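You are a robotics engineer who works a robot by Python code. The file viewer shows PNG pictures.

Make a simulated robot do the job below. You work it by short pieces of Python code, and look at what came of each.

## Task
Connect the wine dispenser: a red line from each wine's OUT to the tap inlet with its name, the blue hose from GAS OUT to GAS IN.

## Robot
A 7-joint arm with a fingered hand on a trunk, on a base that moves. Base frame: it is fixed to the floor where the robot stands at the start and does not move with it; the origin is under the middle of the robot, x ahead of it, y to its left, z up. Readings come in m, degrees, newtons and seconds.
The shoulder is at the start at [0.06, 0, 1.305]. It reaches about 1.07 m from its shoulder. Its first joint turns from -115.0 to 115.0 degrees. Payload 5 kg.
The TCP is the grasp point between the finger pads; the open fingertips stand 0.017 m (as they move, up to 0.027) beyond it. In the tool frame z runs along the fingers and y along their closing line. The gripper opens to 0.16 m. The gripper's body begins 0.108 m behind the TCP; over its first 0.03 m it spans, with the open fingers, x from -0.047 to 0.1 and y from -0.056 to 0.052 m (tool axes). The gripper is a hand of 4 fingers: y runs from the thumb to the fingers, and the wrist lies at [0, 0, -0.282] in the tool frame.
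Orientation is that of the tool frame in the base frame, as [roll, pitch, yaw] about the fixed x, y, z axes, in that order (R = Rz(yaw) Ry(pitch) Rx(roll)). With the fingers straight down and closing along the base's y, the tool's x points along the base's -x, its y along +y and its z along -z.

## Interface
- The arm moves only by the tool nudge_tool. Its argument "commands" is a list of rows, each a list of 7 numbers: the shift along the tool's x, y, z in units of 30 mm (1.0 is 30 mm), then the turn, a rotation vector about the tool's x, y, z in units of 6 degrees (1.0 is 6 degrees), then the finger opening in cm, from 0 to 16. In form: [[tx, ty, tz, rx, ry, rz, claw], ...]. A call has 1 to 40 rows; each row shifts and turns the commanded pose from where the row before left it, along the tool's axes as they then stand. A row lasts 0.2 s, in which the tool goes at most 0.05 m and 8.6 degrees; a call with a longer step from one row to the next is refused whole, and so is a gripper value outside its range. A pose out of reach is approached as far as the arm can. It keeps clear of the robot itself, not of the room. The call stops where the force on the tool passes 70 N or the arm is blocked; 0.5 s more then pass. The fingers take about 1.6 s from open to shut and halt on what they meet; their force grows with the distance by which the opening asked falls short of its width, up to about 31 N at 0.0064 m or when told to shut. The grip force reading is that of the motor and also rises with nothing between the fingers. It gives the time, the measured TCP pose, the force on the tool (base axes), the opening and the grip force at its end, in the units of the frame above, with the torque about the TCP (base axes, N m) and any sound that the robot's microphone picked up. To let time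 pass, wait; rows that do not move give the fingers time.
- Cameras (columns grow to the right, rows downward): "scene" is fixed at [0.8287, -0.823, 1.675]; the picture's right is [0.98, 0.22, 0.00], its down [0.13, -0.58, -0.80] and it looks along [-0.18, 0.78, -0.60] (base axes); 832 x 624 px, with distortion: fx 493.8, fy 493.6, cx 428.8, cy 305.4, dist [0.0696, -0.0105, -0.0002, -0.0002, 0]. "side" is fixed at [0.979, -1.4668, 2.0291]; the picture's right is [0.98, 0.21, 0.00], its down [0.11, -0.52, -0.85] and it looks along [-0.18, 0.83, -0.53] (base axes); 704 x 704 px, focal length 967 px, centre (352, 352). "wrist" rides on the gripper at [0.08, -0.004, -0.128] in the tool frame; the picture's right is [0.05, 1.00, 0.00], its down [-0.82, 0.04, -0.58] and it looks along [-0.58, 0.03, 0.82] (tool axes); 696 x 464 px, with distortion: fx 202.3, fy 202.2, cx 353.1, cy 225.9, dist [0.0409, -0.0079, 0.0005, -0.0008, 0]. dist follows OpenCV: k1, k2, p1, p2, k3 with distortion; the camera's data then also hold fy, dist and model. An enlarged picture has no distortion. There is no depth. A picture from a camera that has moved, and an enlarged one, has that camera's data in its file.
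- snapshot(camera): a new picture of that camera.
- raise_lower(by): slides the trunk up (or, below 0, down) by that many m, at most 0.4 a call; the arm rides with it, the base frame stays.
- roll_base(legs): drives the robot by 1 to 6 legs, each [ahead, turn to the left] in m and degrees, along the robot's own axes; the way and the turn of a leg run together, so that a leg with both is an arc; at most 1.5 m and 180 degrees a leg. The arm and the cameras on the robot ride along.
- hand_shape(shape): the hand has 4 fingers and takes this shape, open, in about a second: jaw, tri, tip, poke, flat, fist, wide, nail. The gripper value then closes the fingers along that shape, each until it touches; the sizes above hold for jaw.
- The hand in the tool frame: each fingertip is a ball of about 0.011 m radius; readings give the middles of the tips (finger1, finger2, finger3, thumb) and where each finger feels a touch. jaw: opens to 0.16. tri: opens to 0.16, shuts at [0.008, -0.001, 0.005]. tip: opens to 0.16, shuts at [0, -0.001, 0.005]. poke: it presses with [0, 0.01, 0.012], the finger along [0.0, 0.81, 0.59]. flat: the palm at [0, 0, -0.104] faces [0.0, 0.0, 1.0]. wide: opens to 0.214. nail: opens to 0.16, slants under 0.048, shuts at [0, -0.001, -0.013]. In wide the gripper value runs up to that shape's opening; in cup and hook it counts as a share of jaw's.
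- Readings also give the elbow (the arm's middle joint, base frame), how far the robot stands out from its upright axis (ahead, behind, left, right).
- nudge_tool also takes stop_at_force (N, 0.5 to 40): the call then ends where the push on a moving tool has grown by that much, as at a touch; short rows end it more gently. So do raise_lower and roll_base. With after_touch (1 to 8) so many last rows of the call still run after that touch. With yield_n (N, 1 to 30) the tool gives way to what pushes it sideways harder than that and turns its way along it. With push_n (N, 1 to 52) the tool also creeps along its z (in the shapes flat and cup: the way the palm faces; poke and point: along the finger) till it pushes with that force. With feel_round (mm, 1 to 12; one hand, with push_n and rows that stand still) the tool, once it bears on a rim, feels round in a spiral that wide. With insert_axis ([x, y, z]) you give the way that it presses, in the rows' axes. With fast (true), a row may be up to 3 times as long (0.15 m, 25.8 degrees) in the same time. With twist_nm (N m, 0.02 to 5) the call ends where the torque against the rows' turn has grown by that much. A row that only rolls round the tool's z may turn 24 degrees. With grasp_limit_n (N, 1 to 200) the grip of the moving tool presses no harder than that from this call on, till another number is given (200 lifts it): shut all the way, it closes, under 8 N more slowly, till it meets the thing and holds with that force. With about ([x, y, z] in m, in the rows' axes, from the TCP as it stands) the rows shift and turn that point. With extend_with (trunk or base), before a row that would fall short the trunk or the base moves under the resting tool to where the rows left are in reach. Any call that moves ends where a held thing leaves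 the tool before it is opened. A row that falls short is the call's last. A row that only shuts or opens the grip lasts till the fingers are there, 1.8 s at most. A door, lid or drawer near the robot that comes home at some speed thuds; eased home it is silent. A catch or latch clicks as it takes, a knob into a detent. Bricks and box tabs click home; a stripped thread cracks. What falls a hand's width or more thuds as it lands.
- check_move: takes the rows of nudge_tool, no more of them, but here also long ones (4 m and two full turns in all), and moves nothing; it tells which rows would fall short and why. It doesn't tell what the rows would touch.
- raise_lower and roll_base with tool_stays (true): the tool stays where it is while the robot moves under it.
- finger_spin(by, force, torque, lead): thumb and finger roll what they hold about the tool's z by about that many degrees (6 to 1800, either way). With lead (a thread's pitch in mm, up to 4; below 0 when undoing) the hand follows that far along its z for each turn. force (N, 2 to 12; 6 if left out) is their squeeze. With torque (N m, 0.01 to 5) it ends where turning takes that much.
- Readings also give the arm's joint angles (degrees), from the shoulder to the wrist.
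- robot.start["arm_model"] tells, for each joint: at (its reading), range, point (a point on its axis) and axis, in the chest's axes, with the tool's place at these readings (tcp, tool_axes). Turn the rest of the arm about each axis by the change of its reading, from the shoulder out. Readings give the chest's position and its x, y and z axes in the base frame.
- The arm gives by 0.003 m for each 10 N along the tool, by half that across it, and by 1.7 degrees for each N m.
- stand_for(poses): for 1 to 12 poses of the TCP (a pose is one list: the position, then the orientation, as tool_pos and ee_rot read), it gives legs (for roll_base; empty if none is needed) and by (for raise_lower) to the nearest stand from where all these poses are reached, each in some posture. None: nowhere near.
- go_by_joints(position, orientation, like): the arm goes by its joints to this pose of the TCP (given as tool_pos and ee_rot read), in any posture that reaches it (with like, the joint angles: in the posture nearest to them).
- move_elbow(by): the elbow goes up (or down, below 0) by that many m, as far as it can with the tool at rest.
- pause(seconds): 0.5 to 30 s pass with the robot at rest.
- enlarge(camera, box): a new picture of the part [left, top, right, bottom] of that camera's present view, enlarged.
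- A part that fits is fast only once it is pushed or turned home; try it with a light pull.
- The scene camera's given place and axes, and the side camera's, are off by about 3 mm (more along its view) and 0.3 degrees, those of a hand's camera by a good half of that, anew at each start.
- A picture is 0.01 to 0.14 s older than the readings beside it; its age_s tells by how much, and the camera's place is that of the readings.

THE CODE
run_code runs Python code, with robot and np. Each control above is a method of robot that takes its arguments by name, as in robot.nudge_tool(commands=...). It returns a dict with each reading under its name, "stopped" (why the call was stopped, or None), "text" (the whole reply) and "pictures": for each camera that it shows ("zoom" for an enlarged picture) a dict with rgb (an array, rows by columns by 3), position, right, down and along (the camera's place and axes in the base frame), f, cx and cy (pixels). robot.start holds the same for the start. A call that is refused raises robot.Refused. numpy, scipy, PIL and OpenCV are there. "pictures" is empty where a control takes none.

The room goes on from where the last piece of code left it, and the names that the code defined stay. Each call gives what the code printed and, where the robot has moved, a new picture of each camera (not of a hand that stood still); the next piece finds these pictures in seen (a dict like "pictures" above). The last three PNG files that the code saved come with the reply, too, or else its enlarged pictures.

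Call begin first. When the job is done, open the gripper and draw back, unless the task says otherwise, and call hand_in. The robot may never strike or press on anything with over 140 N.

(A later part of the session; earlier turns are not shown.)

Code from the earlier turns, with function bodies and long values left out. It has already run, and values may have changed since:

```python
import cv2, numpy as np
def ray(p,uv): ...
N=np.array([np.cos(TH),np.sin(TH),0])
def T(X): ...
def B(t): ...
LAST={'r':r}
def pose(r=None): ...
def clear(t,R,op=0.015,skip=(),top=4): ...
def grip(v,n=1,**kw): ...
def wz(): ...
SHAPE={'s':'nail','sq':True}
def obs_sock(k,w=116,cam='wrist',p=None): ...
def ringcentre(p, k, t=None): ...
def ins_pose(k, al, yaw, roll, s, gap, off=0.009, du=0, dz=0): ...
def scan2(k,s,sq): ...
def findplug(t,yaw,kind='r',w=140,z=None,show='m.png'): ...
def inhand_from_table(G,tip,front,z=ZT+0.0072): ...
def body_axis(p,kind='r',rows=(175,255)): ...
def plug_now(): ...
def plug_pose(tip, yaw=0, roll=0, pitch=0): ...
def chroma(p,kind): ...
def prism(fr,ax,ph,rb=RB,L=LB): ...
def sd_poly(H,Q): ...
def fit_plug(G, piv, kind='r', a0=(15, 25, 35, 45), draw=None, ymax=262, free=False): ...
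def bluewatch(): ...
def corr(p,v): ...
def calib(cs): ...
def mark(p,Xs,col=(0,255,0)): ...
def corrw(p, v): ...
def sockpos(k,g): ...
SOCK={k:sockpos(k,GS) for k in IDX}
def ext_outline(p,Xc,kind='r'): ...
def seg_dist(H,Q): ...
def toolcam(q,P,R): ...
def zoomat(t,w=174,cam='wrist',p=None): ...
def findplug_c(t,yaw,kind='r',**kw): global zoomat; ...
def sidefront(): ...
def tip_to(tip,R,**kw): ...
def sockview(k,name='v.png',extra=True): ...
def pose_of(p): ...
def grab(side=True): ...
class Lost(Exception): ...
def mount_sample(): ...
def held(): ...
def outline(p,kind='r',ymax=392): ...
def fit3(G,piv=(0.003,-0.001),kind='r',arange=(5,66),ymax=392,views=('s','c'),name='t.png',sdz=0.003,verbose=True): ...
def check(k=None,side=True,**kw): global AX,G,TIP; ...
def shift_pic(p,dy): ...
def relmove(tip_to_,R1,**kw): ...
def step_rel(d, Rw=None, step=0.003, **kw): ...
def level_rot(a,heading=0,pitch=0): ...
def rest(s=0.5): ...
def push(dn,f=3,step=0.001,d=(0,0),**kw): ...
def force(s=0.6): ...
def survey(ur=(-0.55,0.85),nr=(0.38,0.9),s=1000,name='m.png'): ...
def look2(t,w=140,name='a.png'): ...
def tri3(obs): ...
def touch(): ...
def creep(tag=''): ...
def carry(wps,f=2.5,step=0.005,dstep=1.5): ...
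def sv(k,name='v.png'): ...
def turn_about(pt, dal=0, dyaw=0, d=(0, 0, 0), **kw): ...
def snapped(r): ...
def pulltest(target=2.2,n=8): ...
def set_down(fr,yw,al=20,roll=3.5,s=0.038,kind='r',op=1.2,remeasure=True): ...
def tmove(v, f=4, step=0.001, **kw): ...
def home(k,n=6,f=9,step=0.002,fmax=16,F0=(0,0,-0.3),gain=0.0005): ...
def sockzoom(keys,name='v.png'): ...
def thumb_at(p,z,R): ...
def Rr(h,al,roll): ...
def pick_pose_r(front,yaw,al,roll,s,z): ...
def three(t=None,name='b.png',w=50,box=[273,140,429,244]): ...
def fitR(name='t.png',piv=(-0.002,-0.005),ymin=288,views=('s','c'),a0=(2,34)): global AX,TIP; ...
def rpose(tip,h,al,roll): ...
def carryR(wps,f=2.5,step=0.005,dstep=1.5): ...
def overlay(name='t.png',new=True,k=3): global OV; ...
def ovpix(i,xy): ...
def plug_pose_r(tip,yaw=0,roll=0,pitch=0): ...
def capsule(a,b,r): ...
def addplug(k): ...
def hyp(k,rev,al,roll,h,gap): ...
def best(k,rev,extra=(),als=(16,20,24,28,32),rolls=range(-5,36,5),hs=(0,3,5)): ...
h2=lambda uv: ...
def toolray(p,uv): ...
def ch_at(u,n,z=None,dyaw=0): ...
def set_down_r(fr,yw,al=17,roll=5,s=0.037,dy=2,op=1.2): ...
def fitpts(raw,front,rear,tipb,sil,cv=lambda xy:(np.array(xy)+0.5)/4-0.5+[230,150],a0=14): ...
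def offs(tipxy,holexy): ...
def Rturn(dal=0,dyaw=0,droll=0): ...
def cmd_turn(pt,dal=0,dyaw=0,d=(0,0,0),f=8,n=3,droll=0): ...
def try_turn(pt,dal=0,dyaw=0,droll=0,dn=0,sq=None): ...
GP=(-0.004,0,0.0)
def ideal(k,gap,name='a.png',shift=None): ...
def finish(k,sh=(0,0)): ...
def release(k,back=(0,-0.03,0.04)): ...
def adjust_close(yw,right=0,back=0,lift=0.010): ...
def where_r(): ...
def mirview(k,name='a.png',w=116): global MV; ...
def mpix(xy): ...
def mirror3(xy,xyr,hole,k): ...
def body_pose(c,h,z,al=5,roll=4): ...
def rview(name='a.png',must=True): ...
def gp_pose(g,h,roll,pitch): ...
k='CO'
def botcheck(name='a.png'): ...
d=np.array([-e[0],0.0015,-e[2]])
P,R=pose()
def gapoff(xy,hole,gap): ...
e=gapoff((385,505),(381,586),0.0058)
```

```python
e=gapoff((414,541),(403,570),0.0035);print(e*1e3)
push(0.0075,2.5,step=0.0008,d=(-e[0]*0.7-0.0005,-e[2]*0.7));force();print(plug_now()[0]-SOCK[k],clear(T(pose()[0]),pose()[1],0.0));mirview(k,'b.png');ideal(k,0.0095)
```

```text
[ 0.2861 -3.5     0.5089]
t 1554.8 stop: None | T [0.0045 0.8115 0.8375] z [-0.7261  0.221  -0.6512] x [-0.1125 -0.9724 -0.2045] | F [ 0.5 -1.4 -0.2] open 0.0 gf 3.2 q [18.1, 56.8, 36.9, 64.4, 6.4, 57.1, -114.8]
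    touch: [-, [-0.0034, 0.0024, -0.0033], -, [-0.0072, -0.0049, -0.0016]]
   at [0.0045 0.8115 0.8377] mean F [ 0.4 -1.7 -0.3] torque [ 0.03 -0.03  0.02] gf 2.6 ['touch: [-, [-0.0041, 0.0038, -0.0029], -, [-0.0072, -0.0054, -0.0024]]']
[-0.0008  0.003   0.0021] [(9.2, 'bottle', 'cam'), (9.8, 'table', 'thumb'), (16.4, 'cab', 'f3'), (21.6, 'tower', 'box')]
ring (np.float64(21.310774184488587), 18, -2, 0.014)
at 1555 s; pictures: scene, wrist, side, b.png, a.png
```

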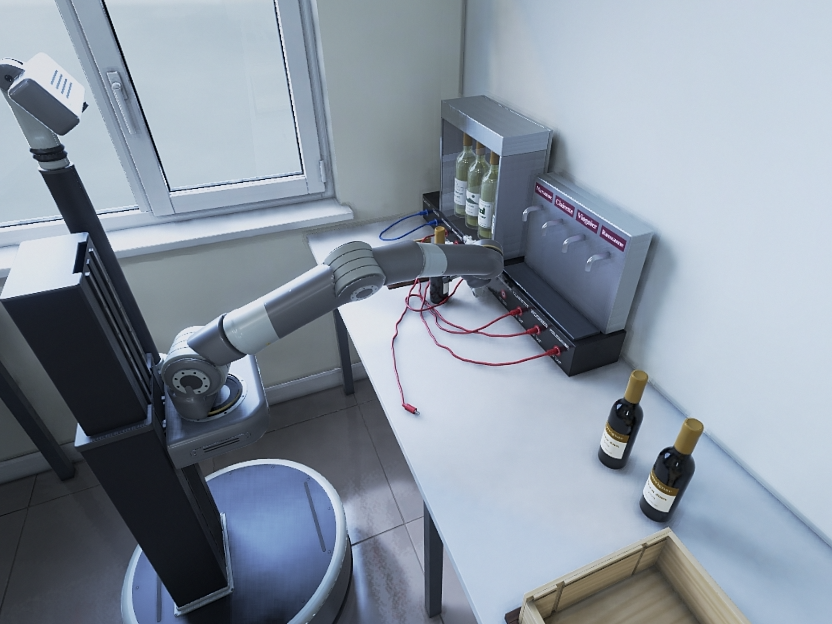

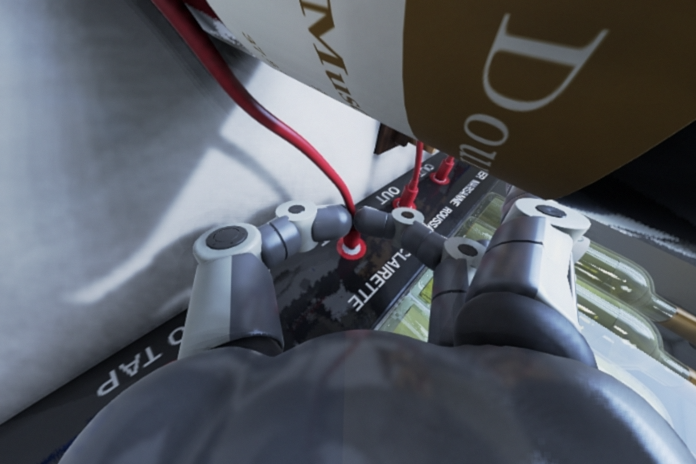

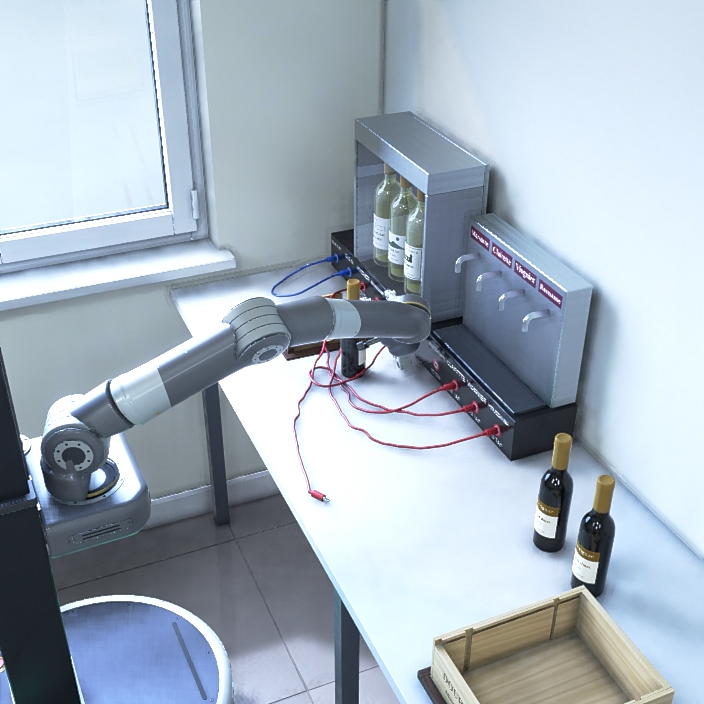

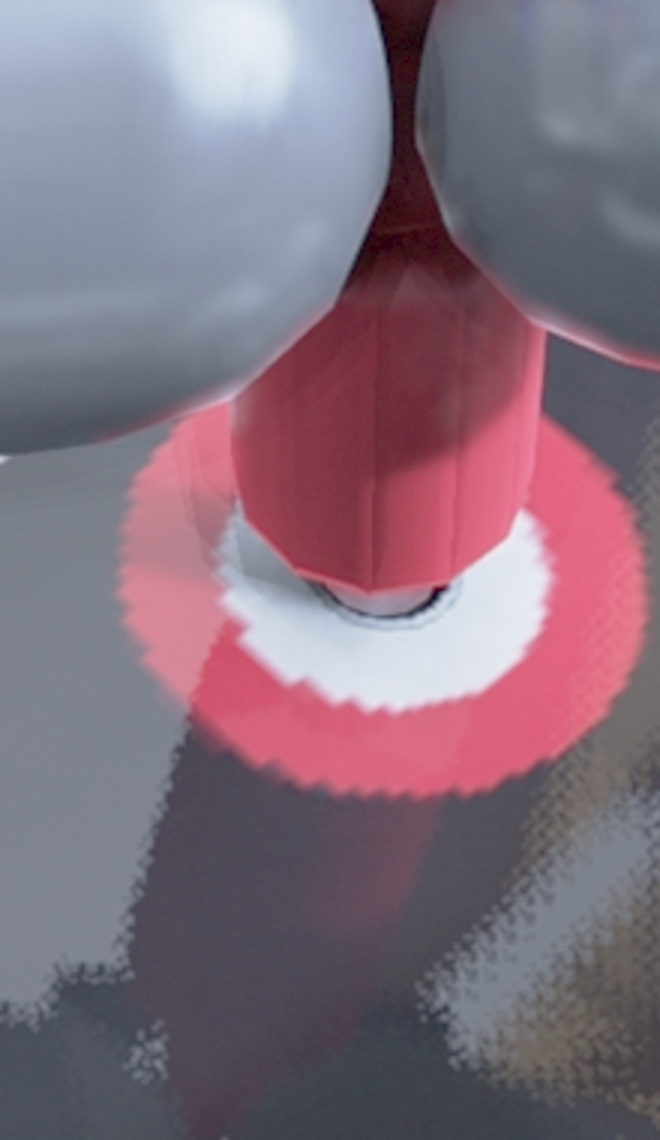

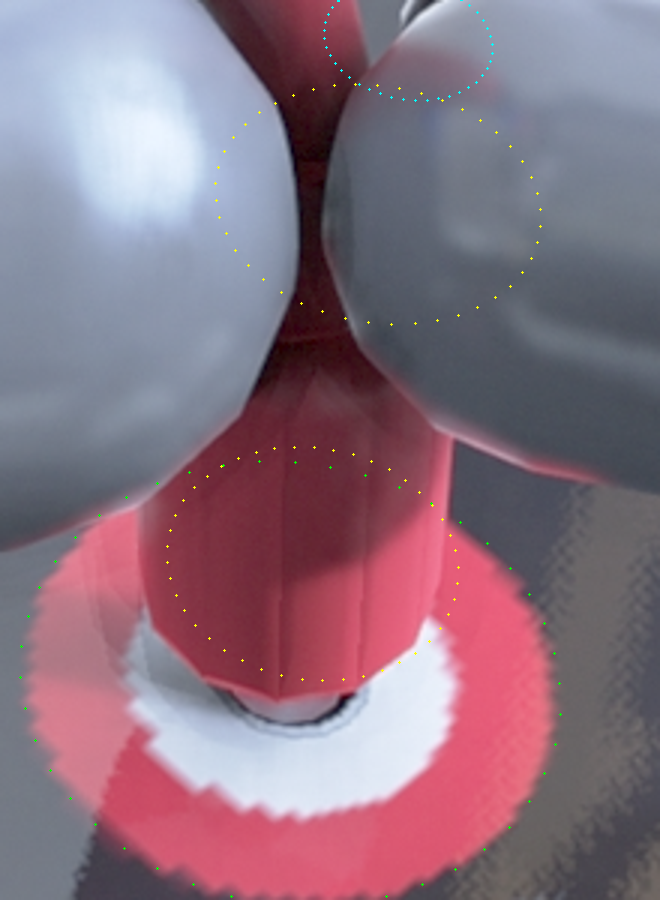

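```python
def try2(dal,dyaw,droll,d,sq):
    P,R=pose();R1=Rturn(dal,dyaw,droll)@R;P1=P+R@np.array(GP)-R1@np.array(GP);old=SHAPE['sq'];SHAPE['sq']=sq
    c=clear(T(P1)+np.array(d),R1,0.0,top=3);SHAPE['sq']=old;return c
print(try2(0,1,2,(-0.0053,0.001,0.0007),0.5));print(try2(0,1,2,(-0.0053,0.011,0.0007),True))
cmd_turn(GP,0,1,d=(-0.0053,0.001,0.0007),f=4,n=7,droll=2);force()
print(clear(T(pose()[0]),pose()[1],0.0));ideal(k,0.009)
```

```text
[(8.3, 'bottle', 'cam'), (9.1, 'table', 'thumb'), (16.1, 'cab', 'f3')]
[(2.7, 'cab', 'f3'), (9.1, 'table', 'thumb'), (9.6, 'bottle', 'cam')]
   at [-0.0016  0.8132  0.8378] mean F [ 1.5 -2.5 -0.6] torque [0.01 0.   0.  ] gf 6.7 ['touch: [-, [-0.0052, 0.0022, -0.0023], -, [-0.0093, -0.0065, -0.001]]']
[(7.6, 'bottle', 'cam'), (8.5, 'table', 'thumb'), (15.5, 'cab', 'f3'), (16.7, 'tower', 'box')]
ring (np.float64(21.061908787448356), 13, -1, 0.0135)
at 1558 s; pictures: scene, wrist, side, a.png
```

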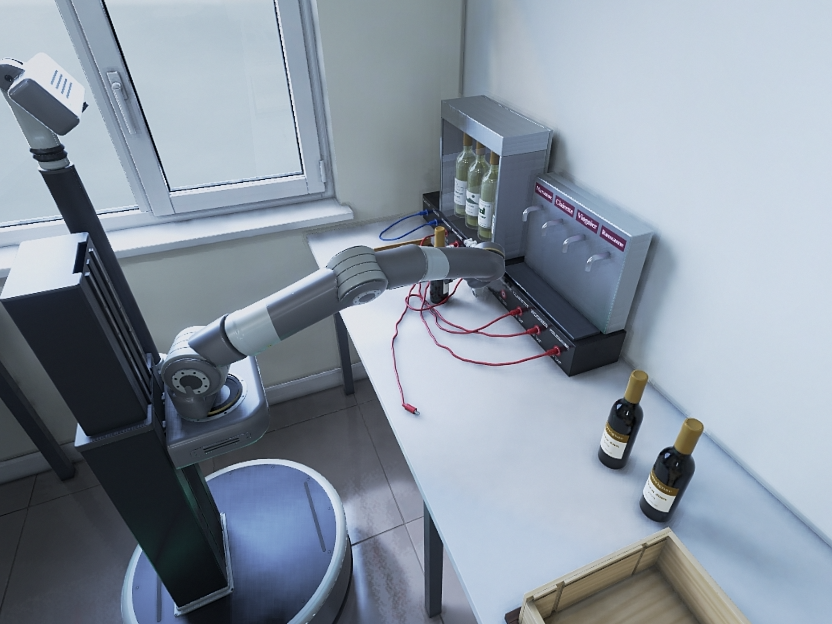

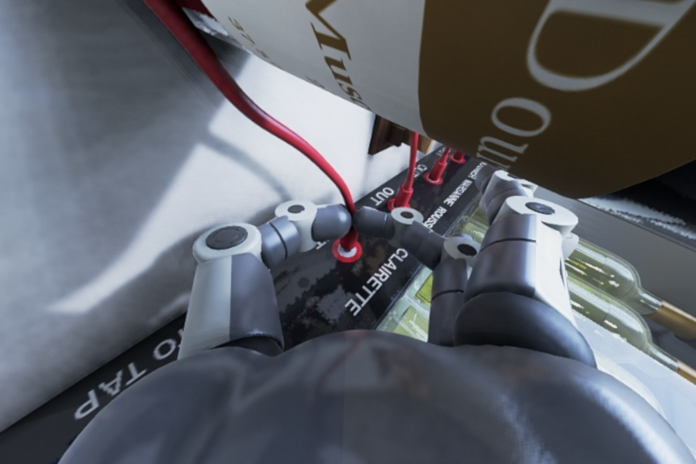

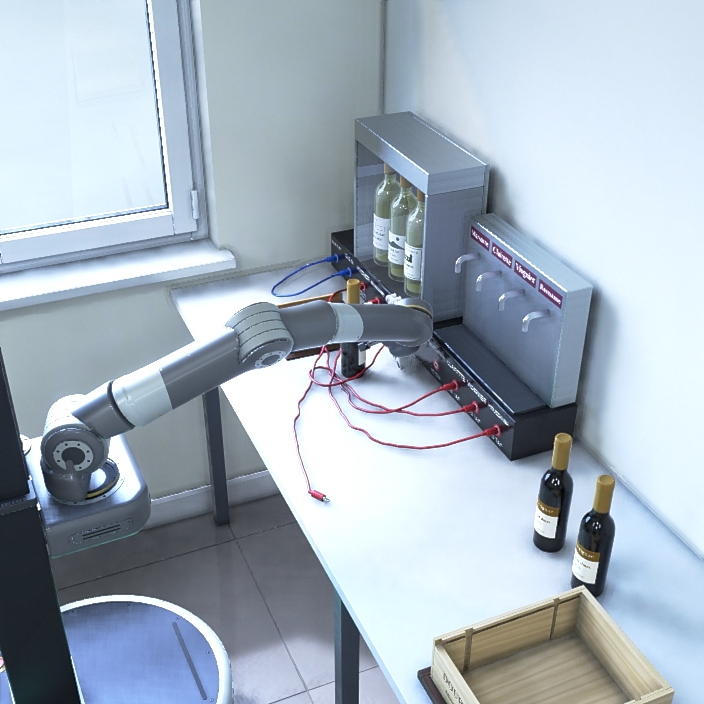

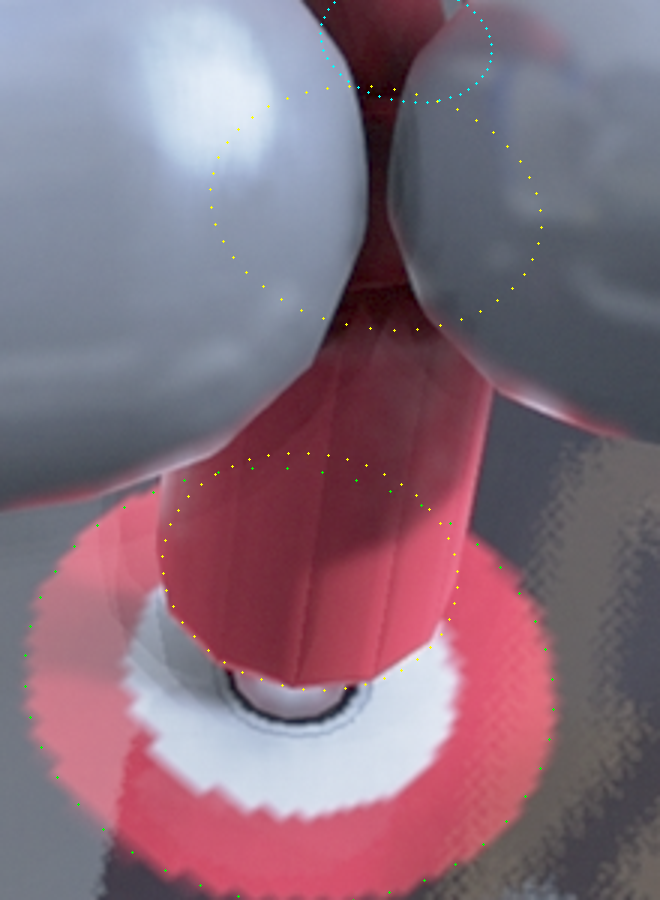

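```python
grip(0,2,grasp_limit_n=8);SHAPE['sq']=True
tmove([-0.001,0,0.0003],4);force()
s=home(k,2,gain=0);ideal(k,0.006);print(clear(T(pose()[0]),pose()[1],0.0),LAST['r']['fingertips'])
```

```text
t 1558.4 stop: None | T [-0.0016  0.8132  0.8378] z [-0.7528  0.2091 -0.6242] x [-0.1024 -0.9739 -0.2028] | F [ 1.4 -2.7 -0.6] open 0.0 gf 8.0 q [18.6, 58.3, 38.2, 63.3, 6.9, 58.1, -116.5]
    mean force: [-0.95, -2.73, -1.11] | touch: [-, [-0.0052, 0.0027, -0.0026], -, [-0.0087, -0.0058, -0.0004]]
   at [-0.003   0.8142  0.8371] mean F [ 1.4 -2.6 -0.8] torque [-0.06 -0.01 -0.04] gf 8.8 ['touch: [-, [-0.0046, 0.0016, -0.0024], -, [-0.0088, -0.0061, -0.0014]]']
   step [ 0.  2. -0.]   at [-0.0025  0.8158  0.8375] mean F [ 1.5 -3.  -1.1] torque [-0.03 -0.02 -0.01] gf 7.7 ['touch: [-, [-0.005, 0.0017, -0.0018], -, [-0.0078, -0.0057, -0.0007]]']
   step [ 0.  2. -0.]   at [-0.0038  0.8166  0.8378] mean F [ 1.5 -4.2 -0.6] torque [-0.01  0.01 -0.03] gf 8.4 ['touch: [-, [-0.0043, 0.0022, -0.0024], -, [-0.0084, -0.0054, -0.0013]]']
ring (np.float64(20.97189992082215), 17, -5, 0.0135)
[(5.8, 'bottle', 'cam'), (8.5, 'table', 'thumb'), (8.6, 'cab', 'f3'), (13.8, 'panel', 'f3')] [[0.0291, 0.0942, 0.0039], [0.0001, 0.0101, -0.0115], [-0.0299, 0.095, 0.0046], [0.0, -0.014, -0.0135]]
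at 1563 s; pictures: scene, wrist, side, a.png
```

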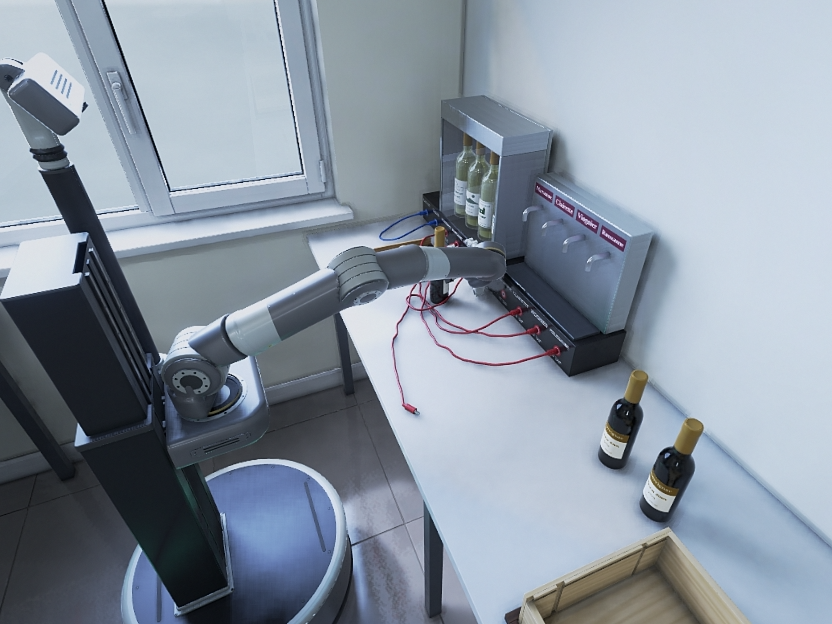

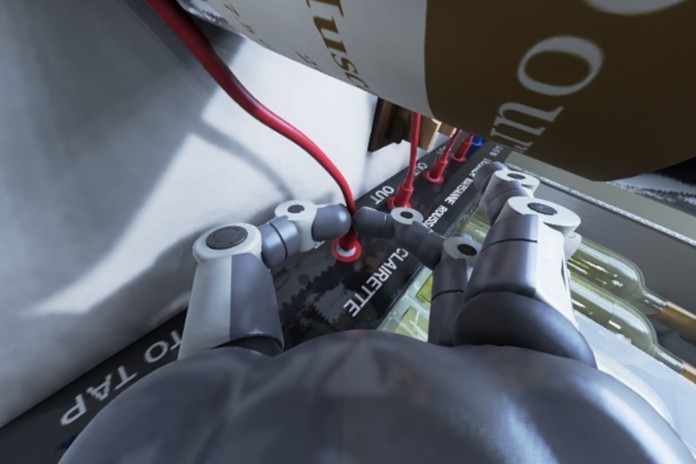

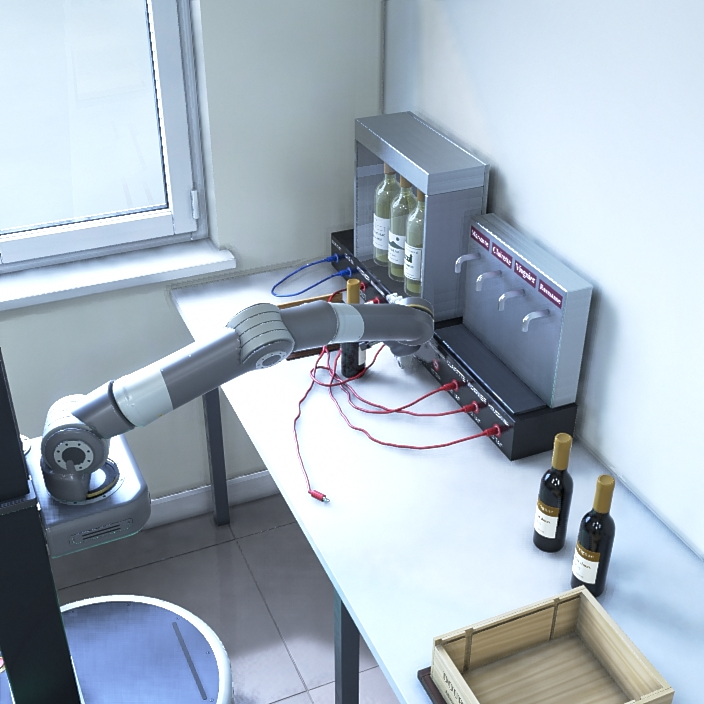

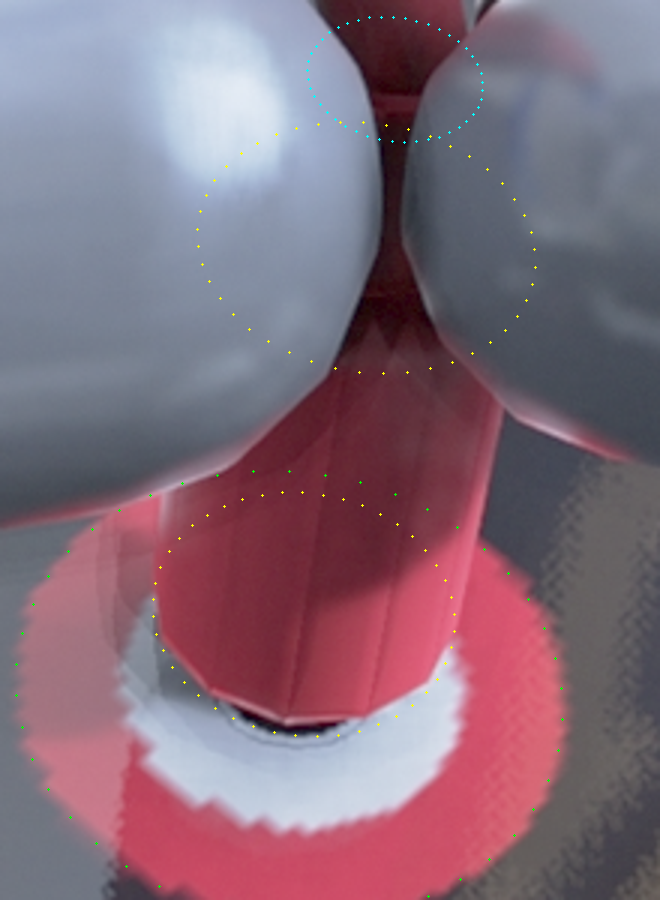

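```python
tmove([0.0004,0,0.0002],4)
s=home(k,4,gain=0);ideal(k,0.002 if not s else 0.0008);print(clear(T(pose()[0]),pose()[1],0.0))
```

```text
step [ 0.  2. -0.]   at [-0.0037  0.8169  0.8365] mean F [ 1.7 -7.  -1.2] torque [-0.01 -0.03 -0.03] gf 7.8 ['touch: [-, [-0.0041, 0.0034, -0.0025], -, [-0.0075, -0.0071, -0.0013]]']
   step [ 0.  2. -0.]   at [-0.0039  0.8175  0.8368] mean F [ 2.4 -8.7 -1.7] torque [-0.06 -0.01 -0.06] gf 7.9 ['touch: [-, [-0.004, 0.0034, -0.0023], -, [-0.0078, -0.0067, -0.0006]]']
   step [ 0.  2. -0.]   at [-0.0007  0.8189  0.8366] mean F [  2.8 -11.5  -1.4] torque [-0.09 -0.   -0.12] gf 7.6 ['touch: [-, [-0.0055, 0.0039, -0.0021], -, [-0.0072, -0.0071, -0.0011]]']
   step [ 0.  2. -0.]   at [-0.0027  0.8223  0.8366] mean F [ 1.7 -9.2 -1.2] torque [-0.06  0.   -0.06] gf 8.4 ['touch: [-, [-0.005, 0.003, -0.0023], -, [-0.0061, -0.0073, -0.0017]]']
SNAP
ring (np.float64(18.120013503816985), 20, -4, 0.0135)
[(2.5, 'cab', 'f3'), (7.3, 'table', 'thumb'), (8.0, 'bottle', 'cam'), (8.7, 'panel', 'f3')]
at 1570 s; pictures: scene, wrist, side, a.png
```

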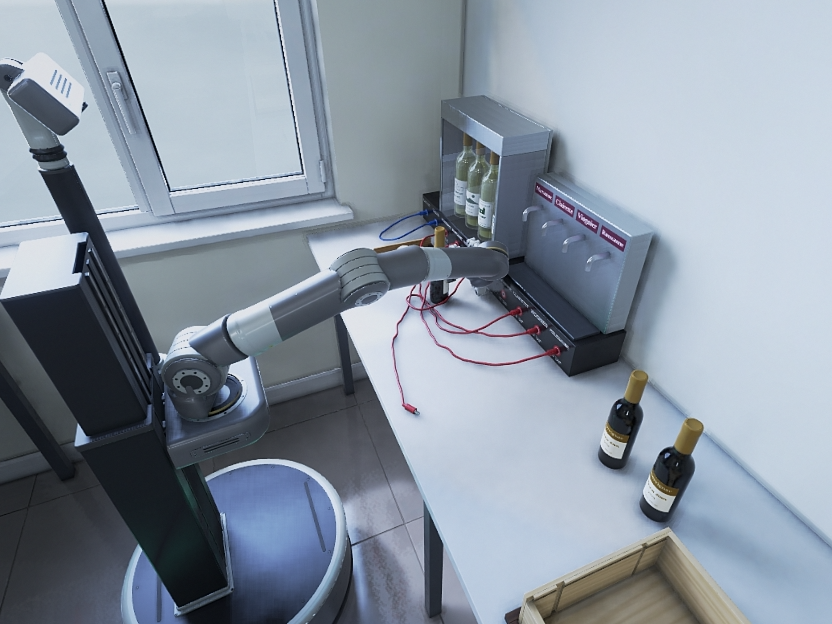

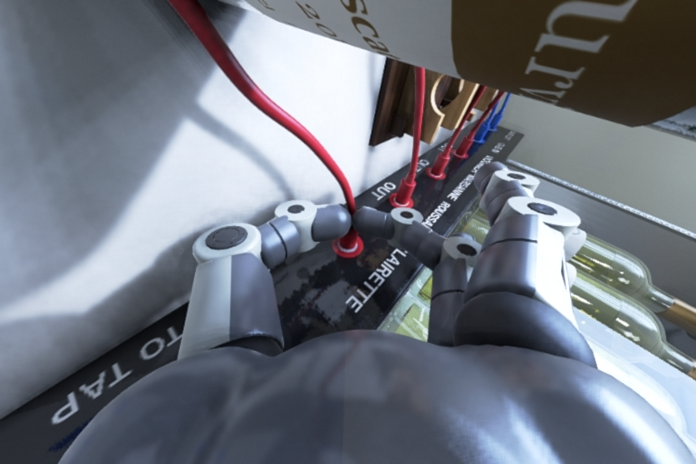

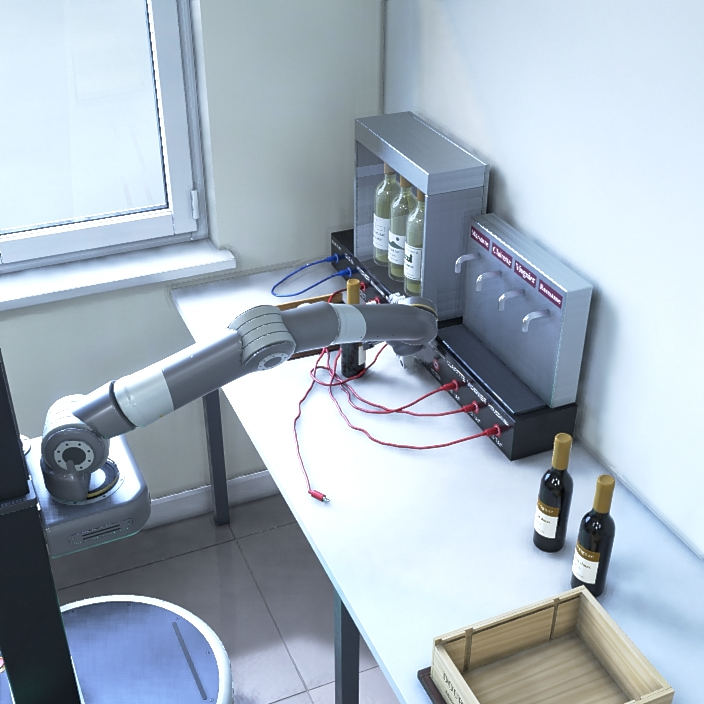

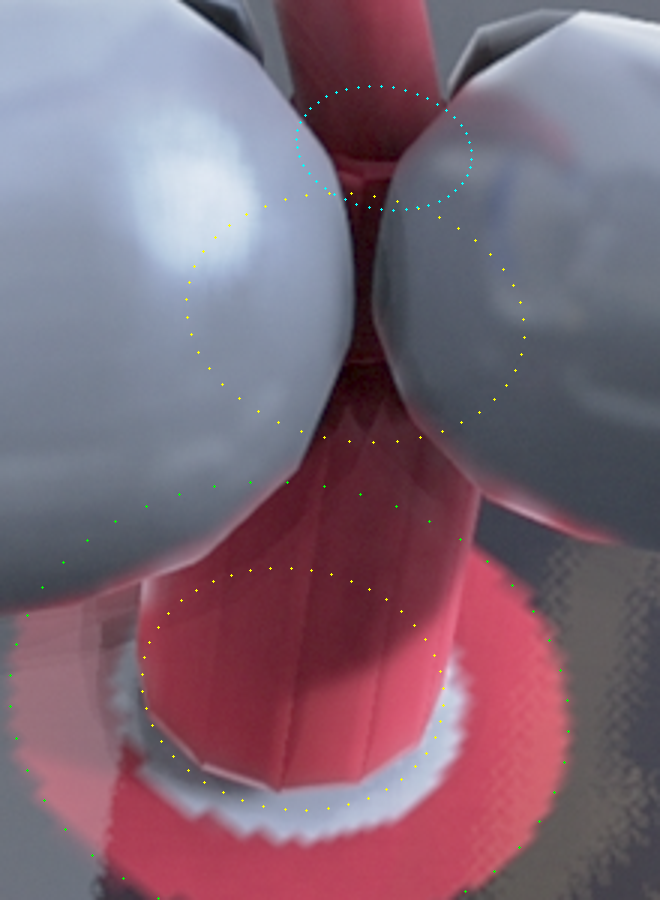

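```python
tmove([-0.0002,0.001,0.0004],5);force();ideal(k,0.0002,'b.png')
tmove([0,0.001,0],5);F=force();ideal(k,0.0002);print(clear(T(pose()[0]),pose()[1],0.0))
```

```text
at [-0.0026  0.8236  0.8376] mean F [  1.8 -10.7  -0.9] torque [-0.05 -0.02 -0.09] gf 8.4 ['touch: [-, [-0.005, 0.0033, -0.002], -, [-0.0071, -0.0077, -0.0002]]']
ring (np.float64(17.553970519467732), 24, 2, 0.0135)
   at [-0.0029  0.8239  0.8379] mean F [  3.4 -14.9  -0.6] torque [-0.08 -0.01 -0.15] gf 7.6 ['touch: [-, [-0.0048, 0.0028, -0.0018], -, [-0.0071, -0.0067, -0.0011]]']
ring (np.float64(17.142120763915454), 24, 2, 0.0135)
[(0.8, 'cab', 'f3'), (8.3, 'bottle', 'cam'), (8.6, 'panel', 'f3'), (8.6, 'table', 'thumb')]
at 1573 s; pictures: scene, wrist, side, b.png, a.png
```

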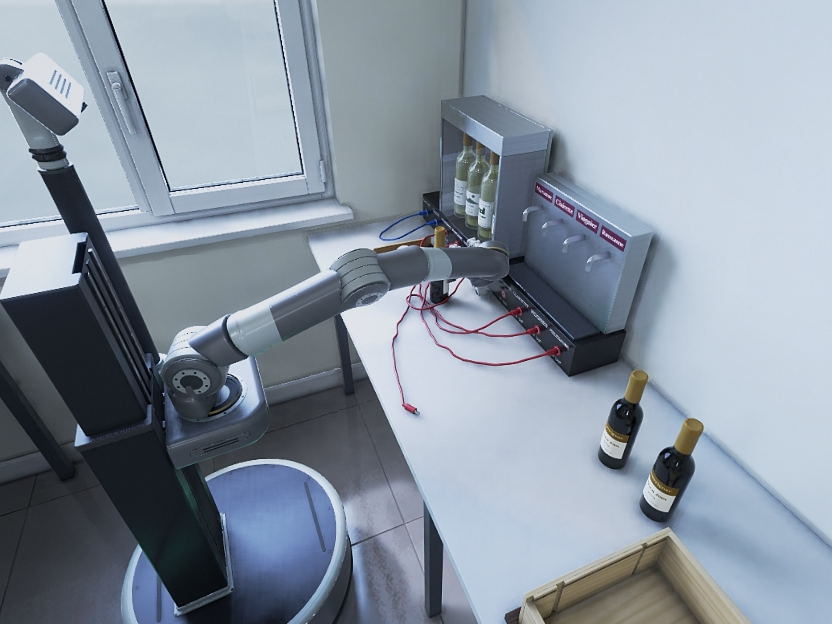

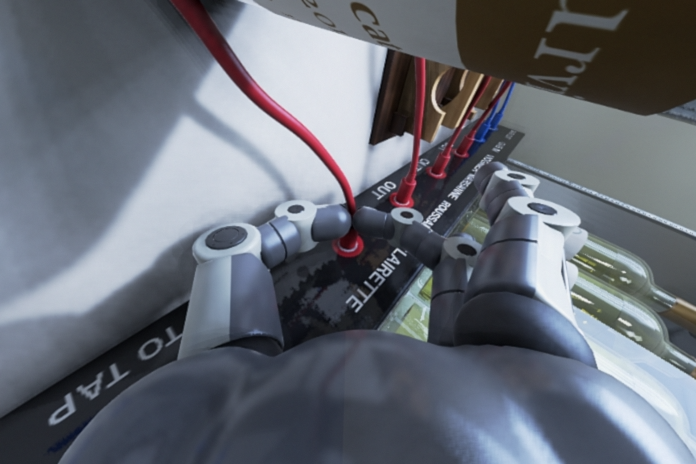

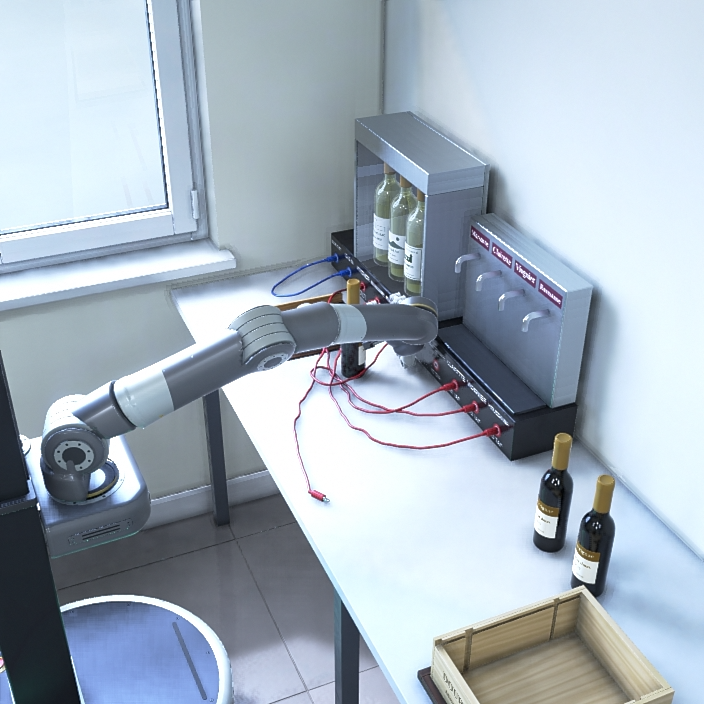

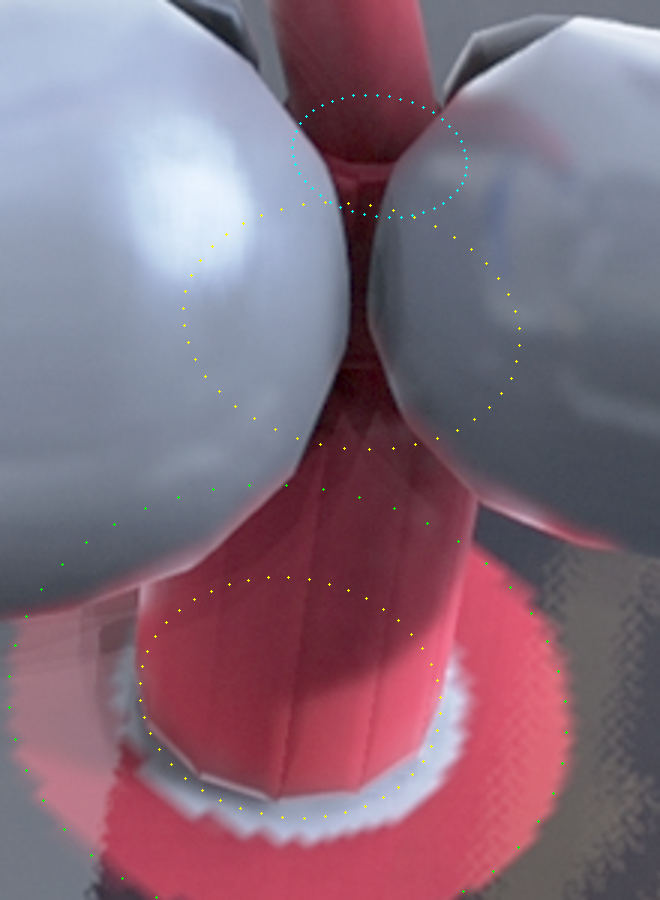

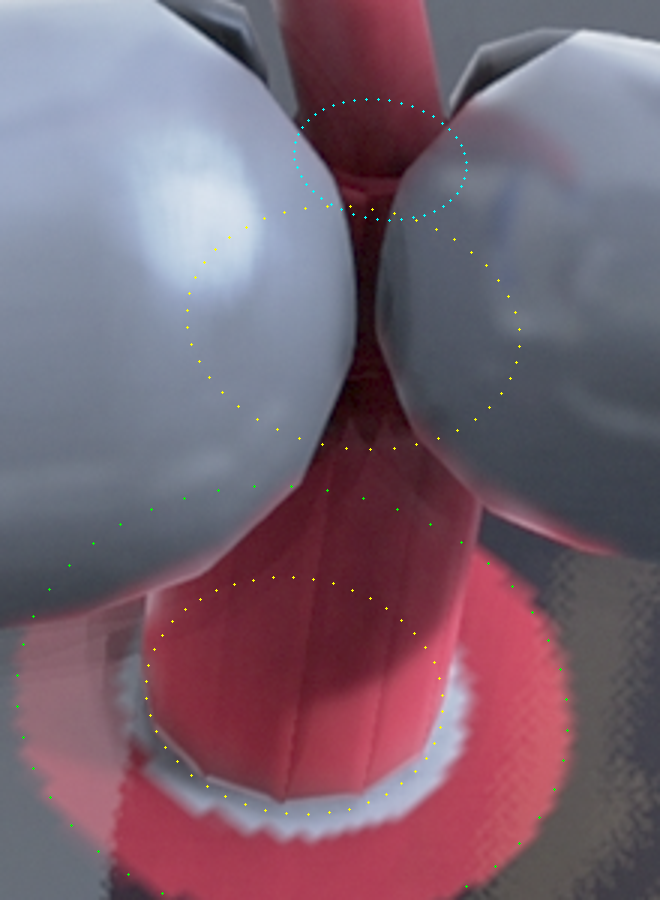

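```python
tmove([0.001,0,0.0003],5);force();ideal(k,0.0002,'b.png')
tmove([0.0007,0,0.0003],5);F=force();ideal(k,0.0002);print(clear(T(pose()[0]),pose()[1],0.0))
```

```text
at [-0.002   0.8237  0.8387] mean F [  1.5 -14.1  -1.8] torque [-0.04  0.02 -0.08] gf 8.3 ['touch: [-, [-0.0047, 0.0031, -0.0014], -, [-0.0069, -0.0066, -0.0008]]']
ring (np.float64(17.5697774574944), 24, -8, 0.0135)
   at [-0.0019  0.8238  0.839 ] mean F [  0.5 -14.   -1.8] torque [-0.07  0.02 -0.08] gf 8.3 ['touch: [-, [-0.0052, 0.0037, -0.0011], -, [-0.0067, -0.0071, -0.0009]]']
ring (np.float64(17.436260550495028), 24, -7, 0.0135)
[(1.1, 'cab', 'f3'), (8.8, 'panel', 'palm'), (9.4, 'tower', 'box'), (9.6, 'bottle', 'cam')]
at 1575 s; pictures: scene, wrist, side, b.png, a.png
```

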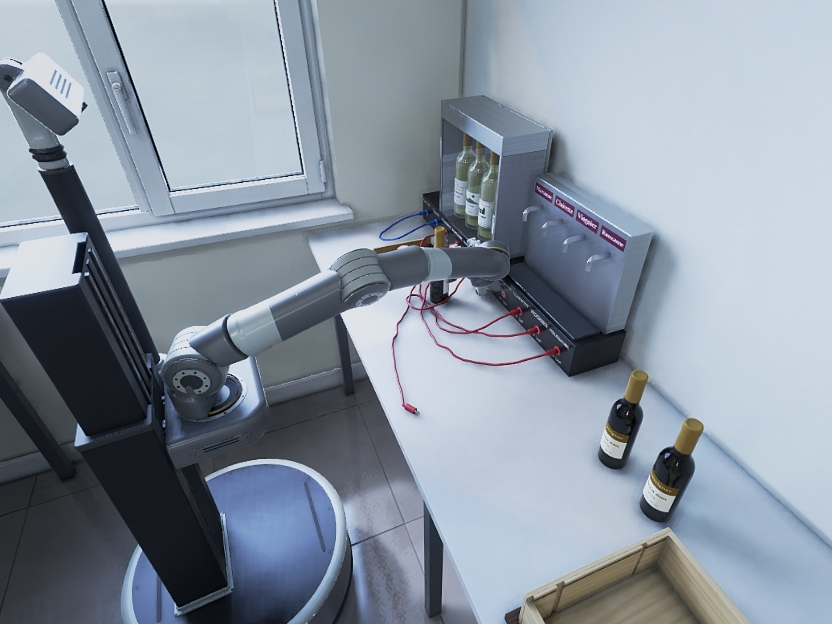

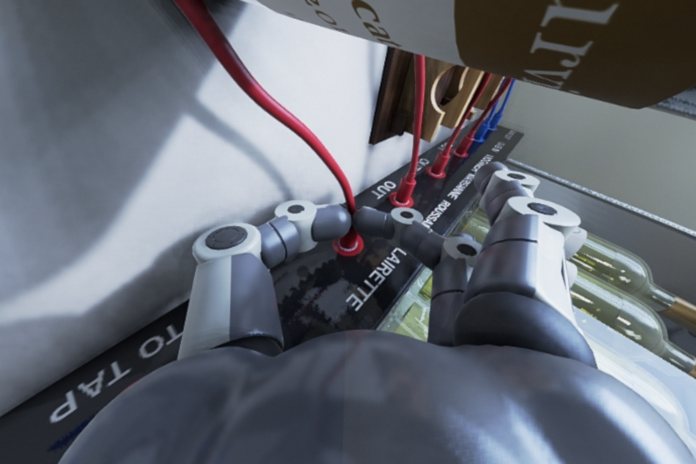

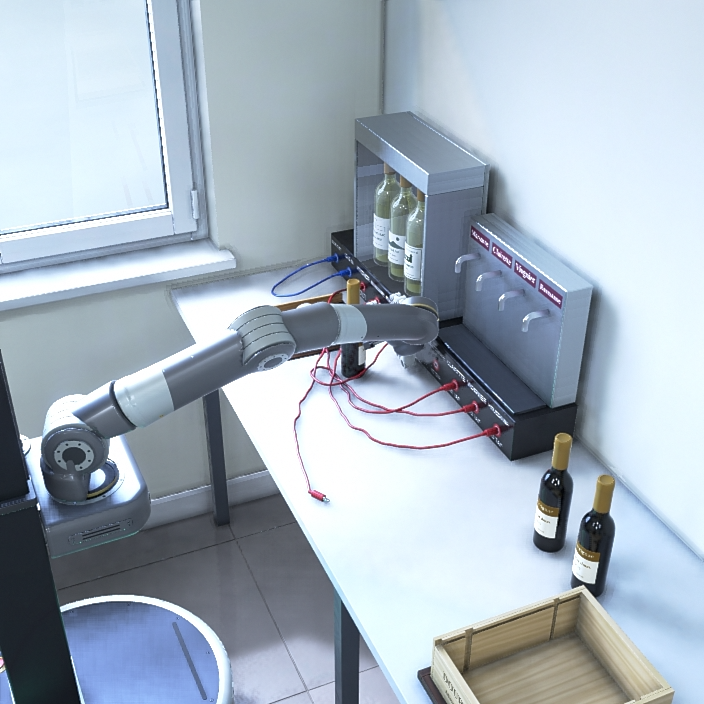

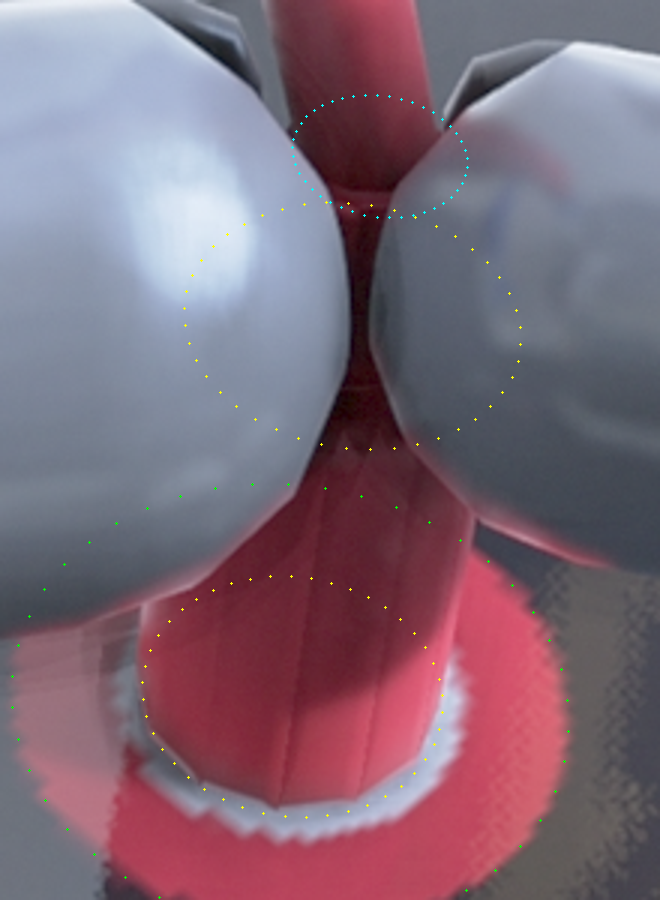

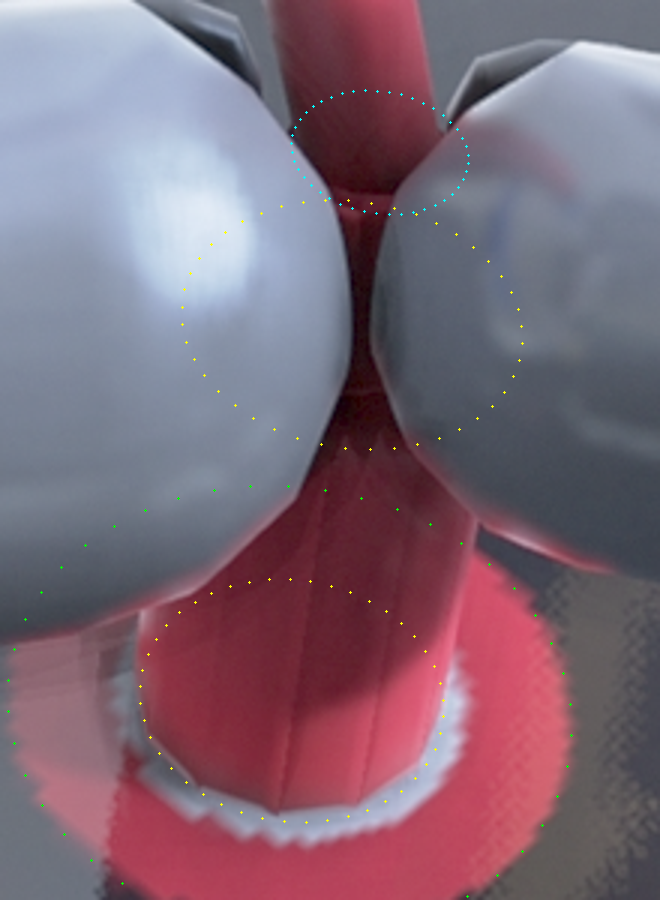

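```python
F=force();tmove([-0.0005,F[1]*0.0003,-0.0005],20);force()
pulltest(1.8);ideal(k,0.0002)
F=force();tmove([0,F[1]*0.0003,0],5);force()
P,R=pose();SHAPE['sq']=False;z=T(R[:,2]);t0=T(P)
for s in (0,0.01,0.02,0.03): print(s,clear(t0-z*s,R,0.011))
t1=t0-z*0.02
for du,dn,dz in ((0.02,-0.005,0.01),(0.05,-0.01,0.02),(0.09,-0.015,0.04),(0.13,-0.025,0.06)): print(du,clear(t1+[du,dn,dz],R,0.011))
SHAPE['sq']=True
```

```text
at [-0.0018  0.8238  0.839 ] mean F [  0.6 -14.1  -1.7] torque [-0.1   0.03 -0.06] gf 7.9 ['touch: [-, [-0.0049, 0.0026, -0.0021], -, [-0.0073, -0.0066, -0.0003]]']
   at [-0.0018  0.8236  0.8391] mean F [ 0.8 -0.6 -0.4] torque [-0.04 -0.01  0.02] gf 7.8 ['touch: [-, [-0.005, 0.0025, -0.0024], -, [-0.0071, -0.0071, -0.0007]]']
   at [-0.0023  0.8243  0.8391] mean F [-0.1  3.2 -0.2] torque [-0.05  0.01 -0.04] gf 7.8 ['touch: [-, [-0.0049, 0.0026, -0.0014], -, [-0.008, -0.0053, -0.001]]']
ring (np.float64(16.84027949370388), 24, -2, 0.0135)
   at [-0.0023  0.8243  0.8391] mean F [-0.2  3.  -0.4] torque [-0.04  0.02  0.04] gf 7.7 ['touch: [-, [-0.0049, 0.0024, -0.0016], -, [-0.0078, -0.0059, -0.0015]]']
   at [-0.0029  0.8244  0.8387] mean F [ 1.4 -1.3 -0.8] torque [-0.04  0.03 -0.05] gf 7.8 ['touch: [-, [-0.0053, 0.0022, -0.0021], -, [-0.0079, -0.006, -0.0012]]']
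0 [(5.2, 'table', 'thumb'), (5.7, 'cab', 'f3'), (8.0, 'bottle', 'cam'), (9.0, 'panel', 'palm')]
0.01 [(7.8, 'cab', 'f3'), (11.5, 'table', 'thumb'), (12.4, 'panel', 'palm'), (14.9, 'bottle', 'cam')]
0.02 [(9.8, 'cab', 'f3'), (16.6, 'panel', 'palm'), (17.7, 'table', 'thumb'), (20.8, 'tower', 'palm')]
0.03 [(11.9, 'cab', 'f3'), (21.2, 'panel', 'palm'), (23.8, 'tower', 'palm'), (24.0, 'table', 'thumb')]
0.02 [(14.8, 'cab', 'f3'), (25.6, 'panel', 'palm'), (26.5, 'bottle', 'f1'), (27.5, 'tower', 'palm')]
0.05 [(19.8, 'cab', 'f3'), (25.0, 'bottle', 'f1'), (33.6, 'panel', 'thumb'), (35.5, 'tower', 'palm')]
0.09 [(25.1, 'cab', 'f3'), (32.7, 'bottle', 'f1'), (37.7, 'tower', 'box'), (38.6, 'panel', 'thumb')]
0.13 [(39.8, 'bottle', 'f1'), (41.5, 'cab', 'f3'), (47.7, 'tower', 'box'), (48.4, 'plugCT', 'thumb')]
at 1581 s; pictures: scene, wrist, side, a.png
```

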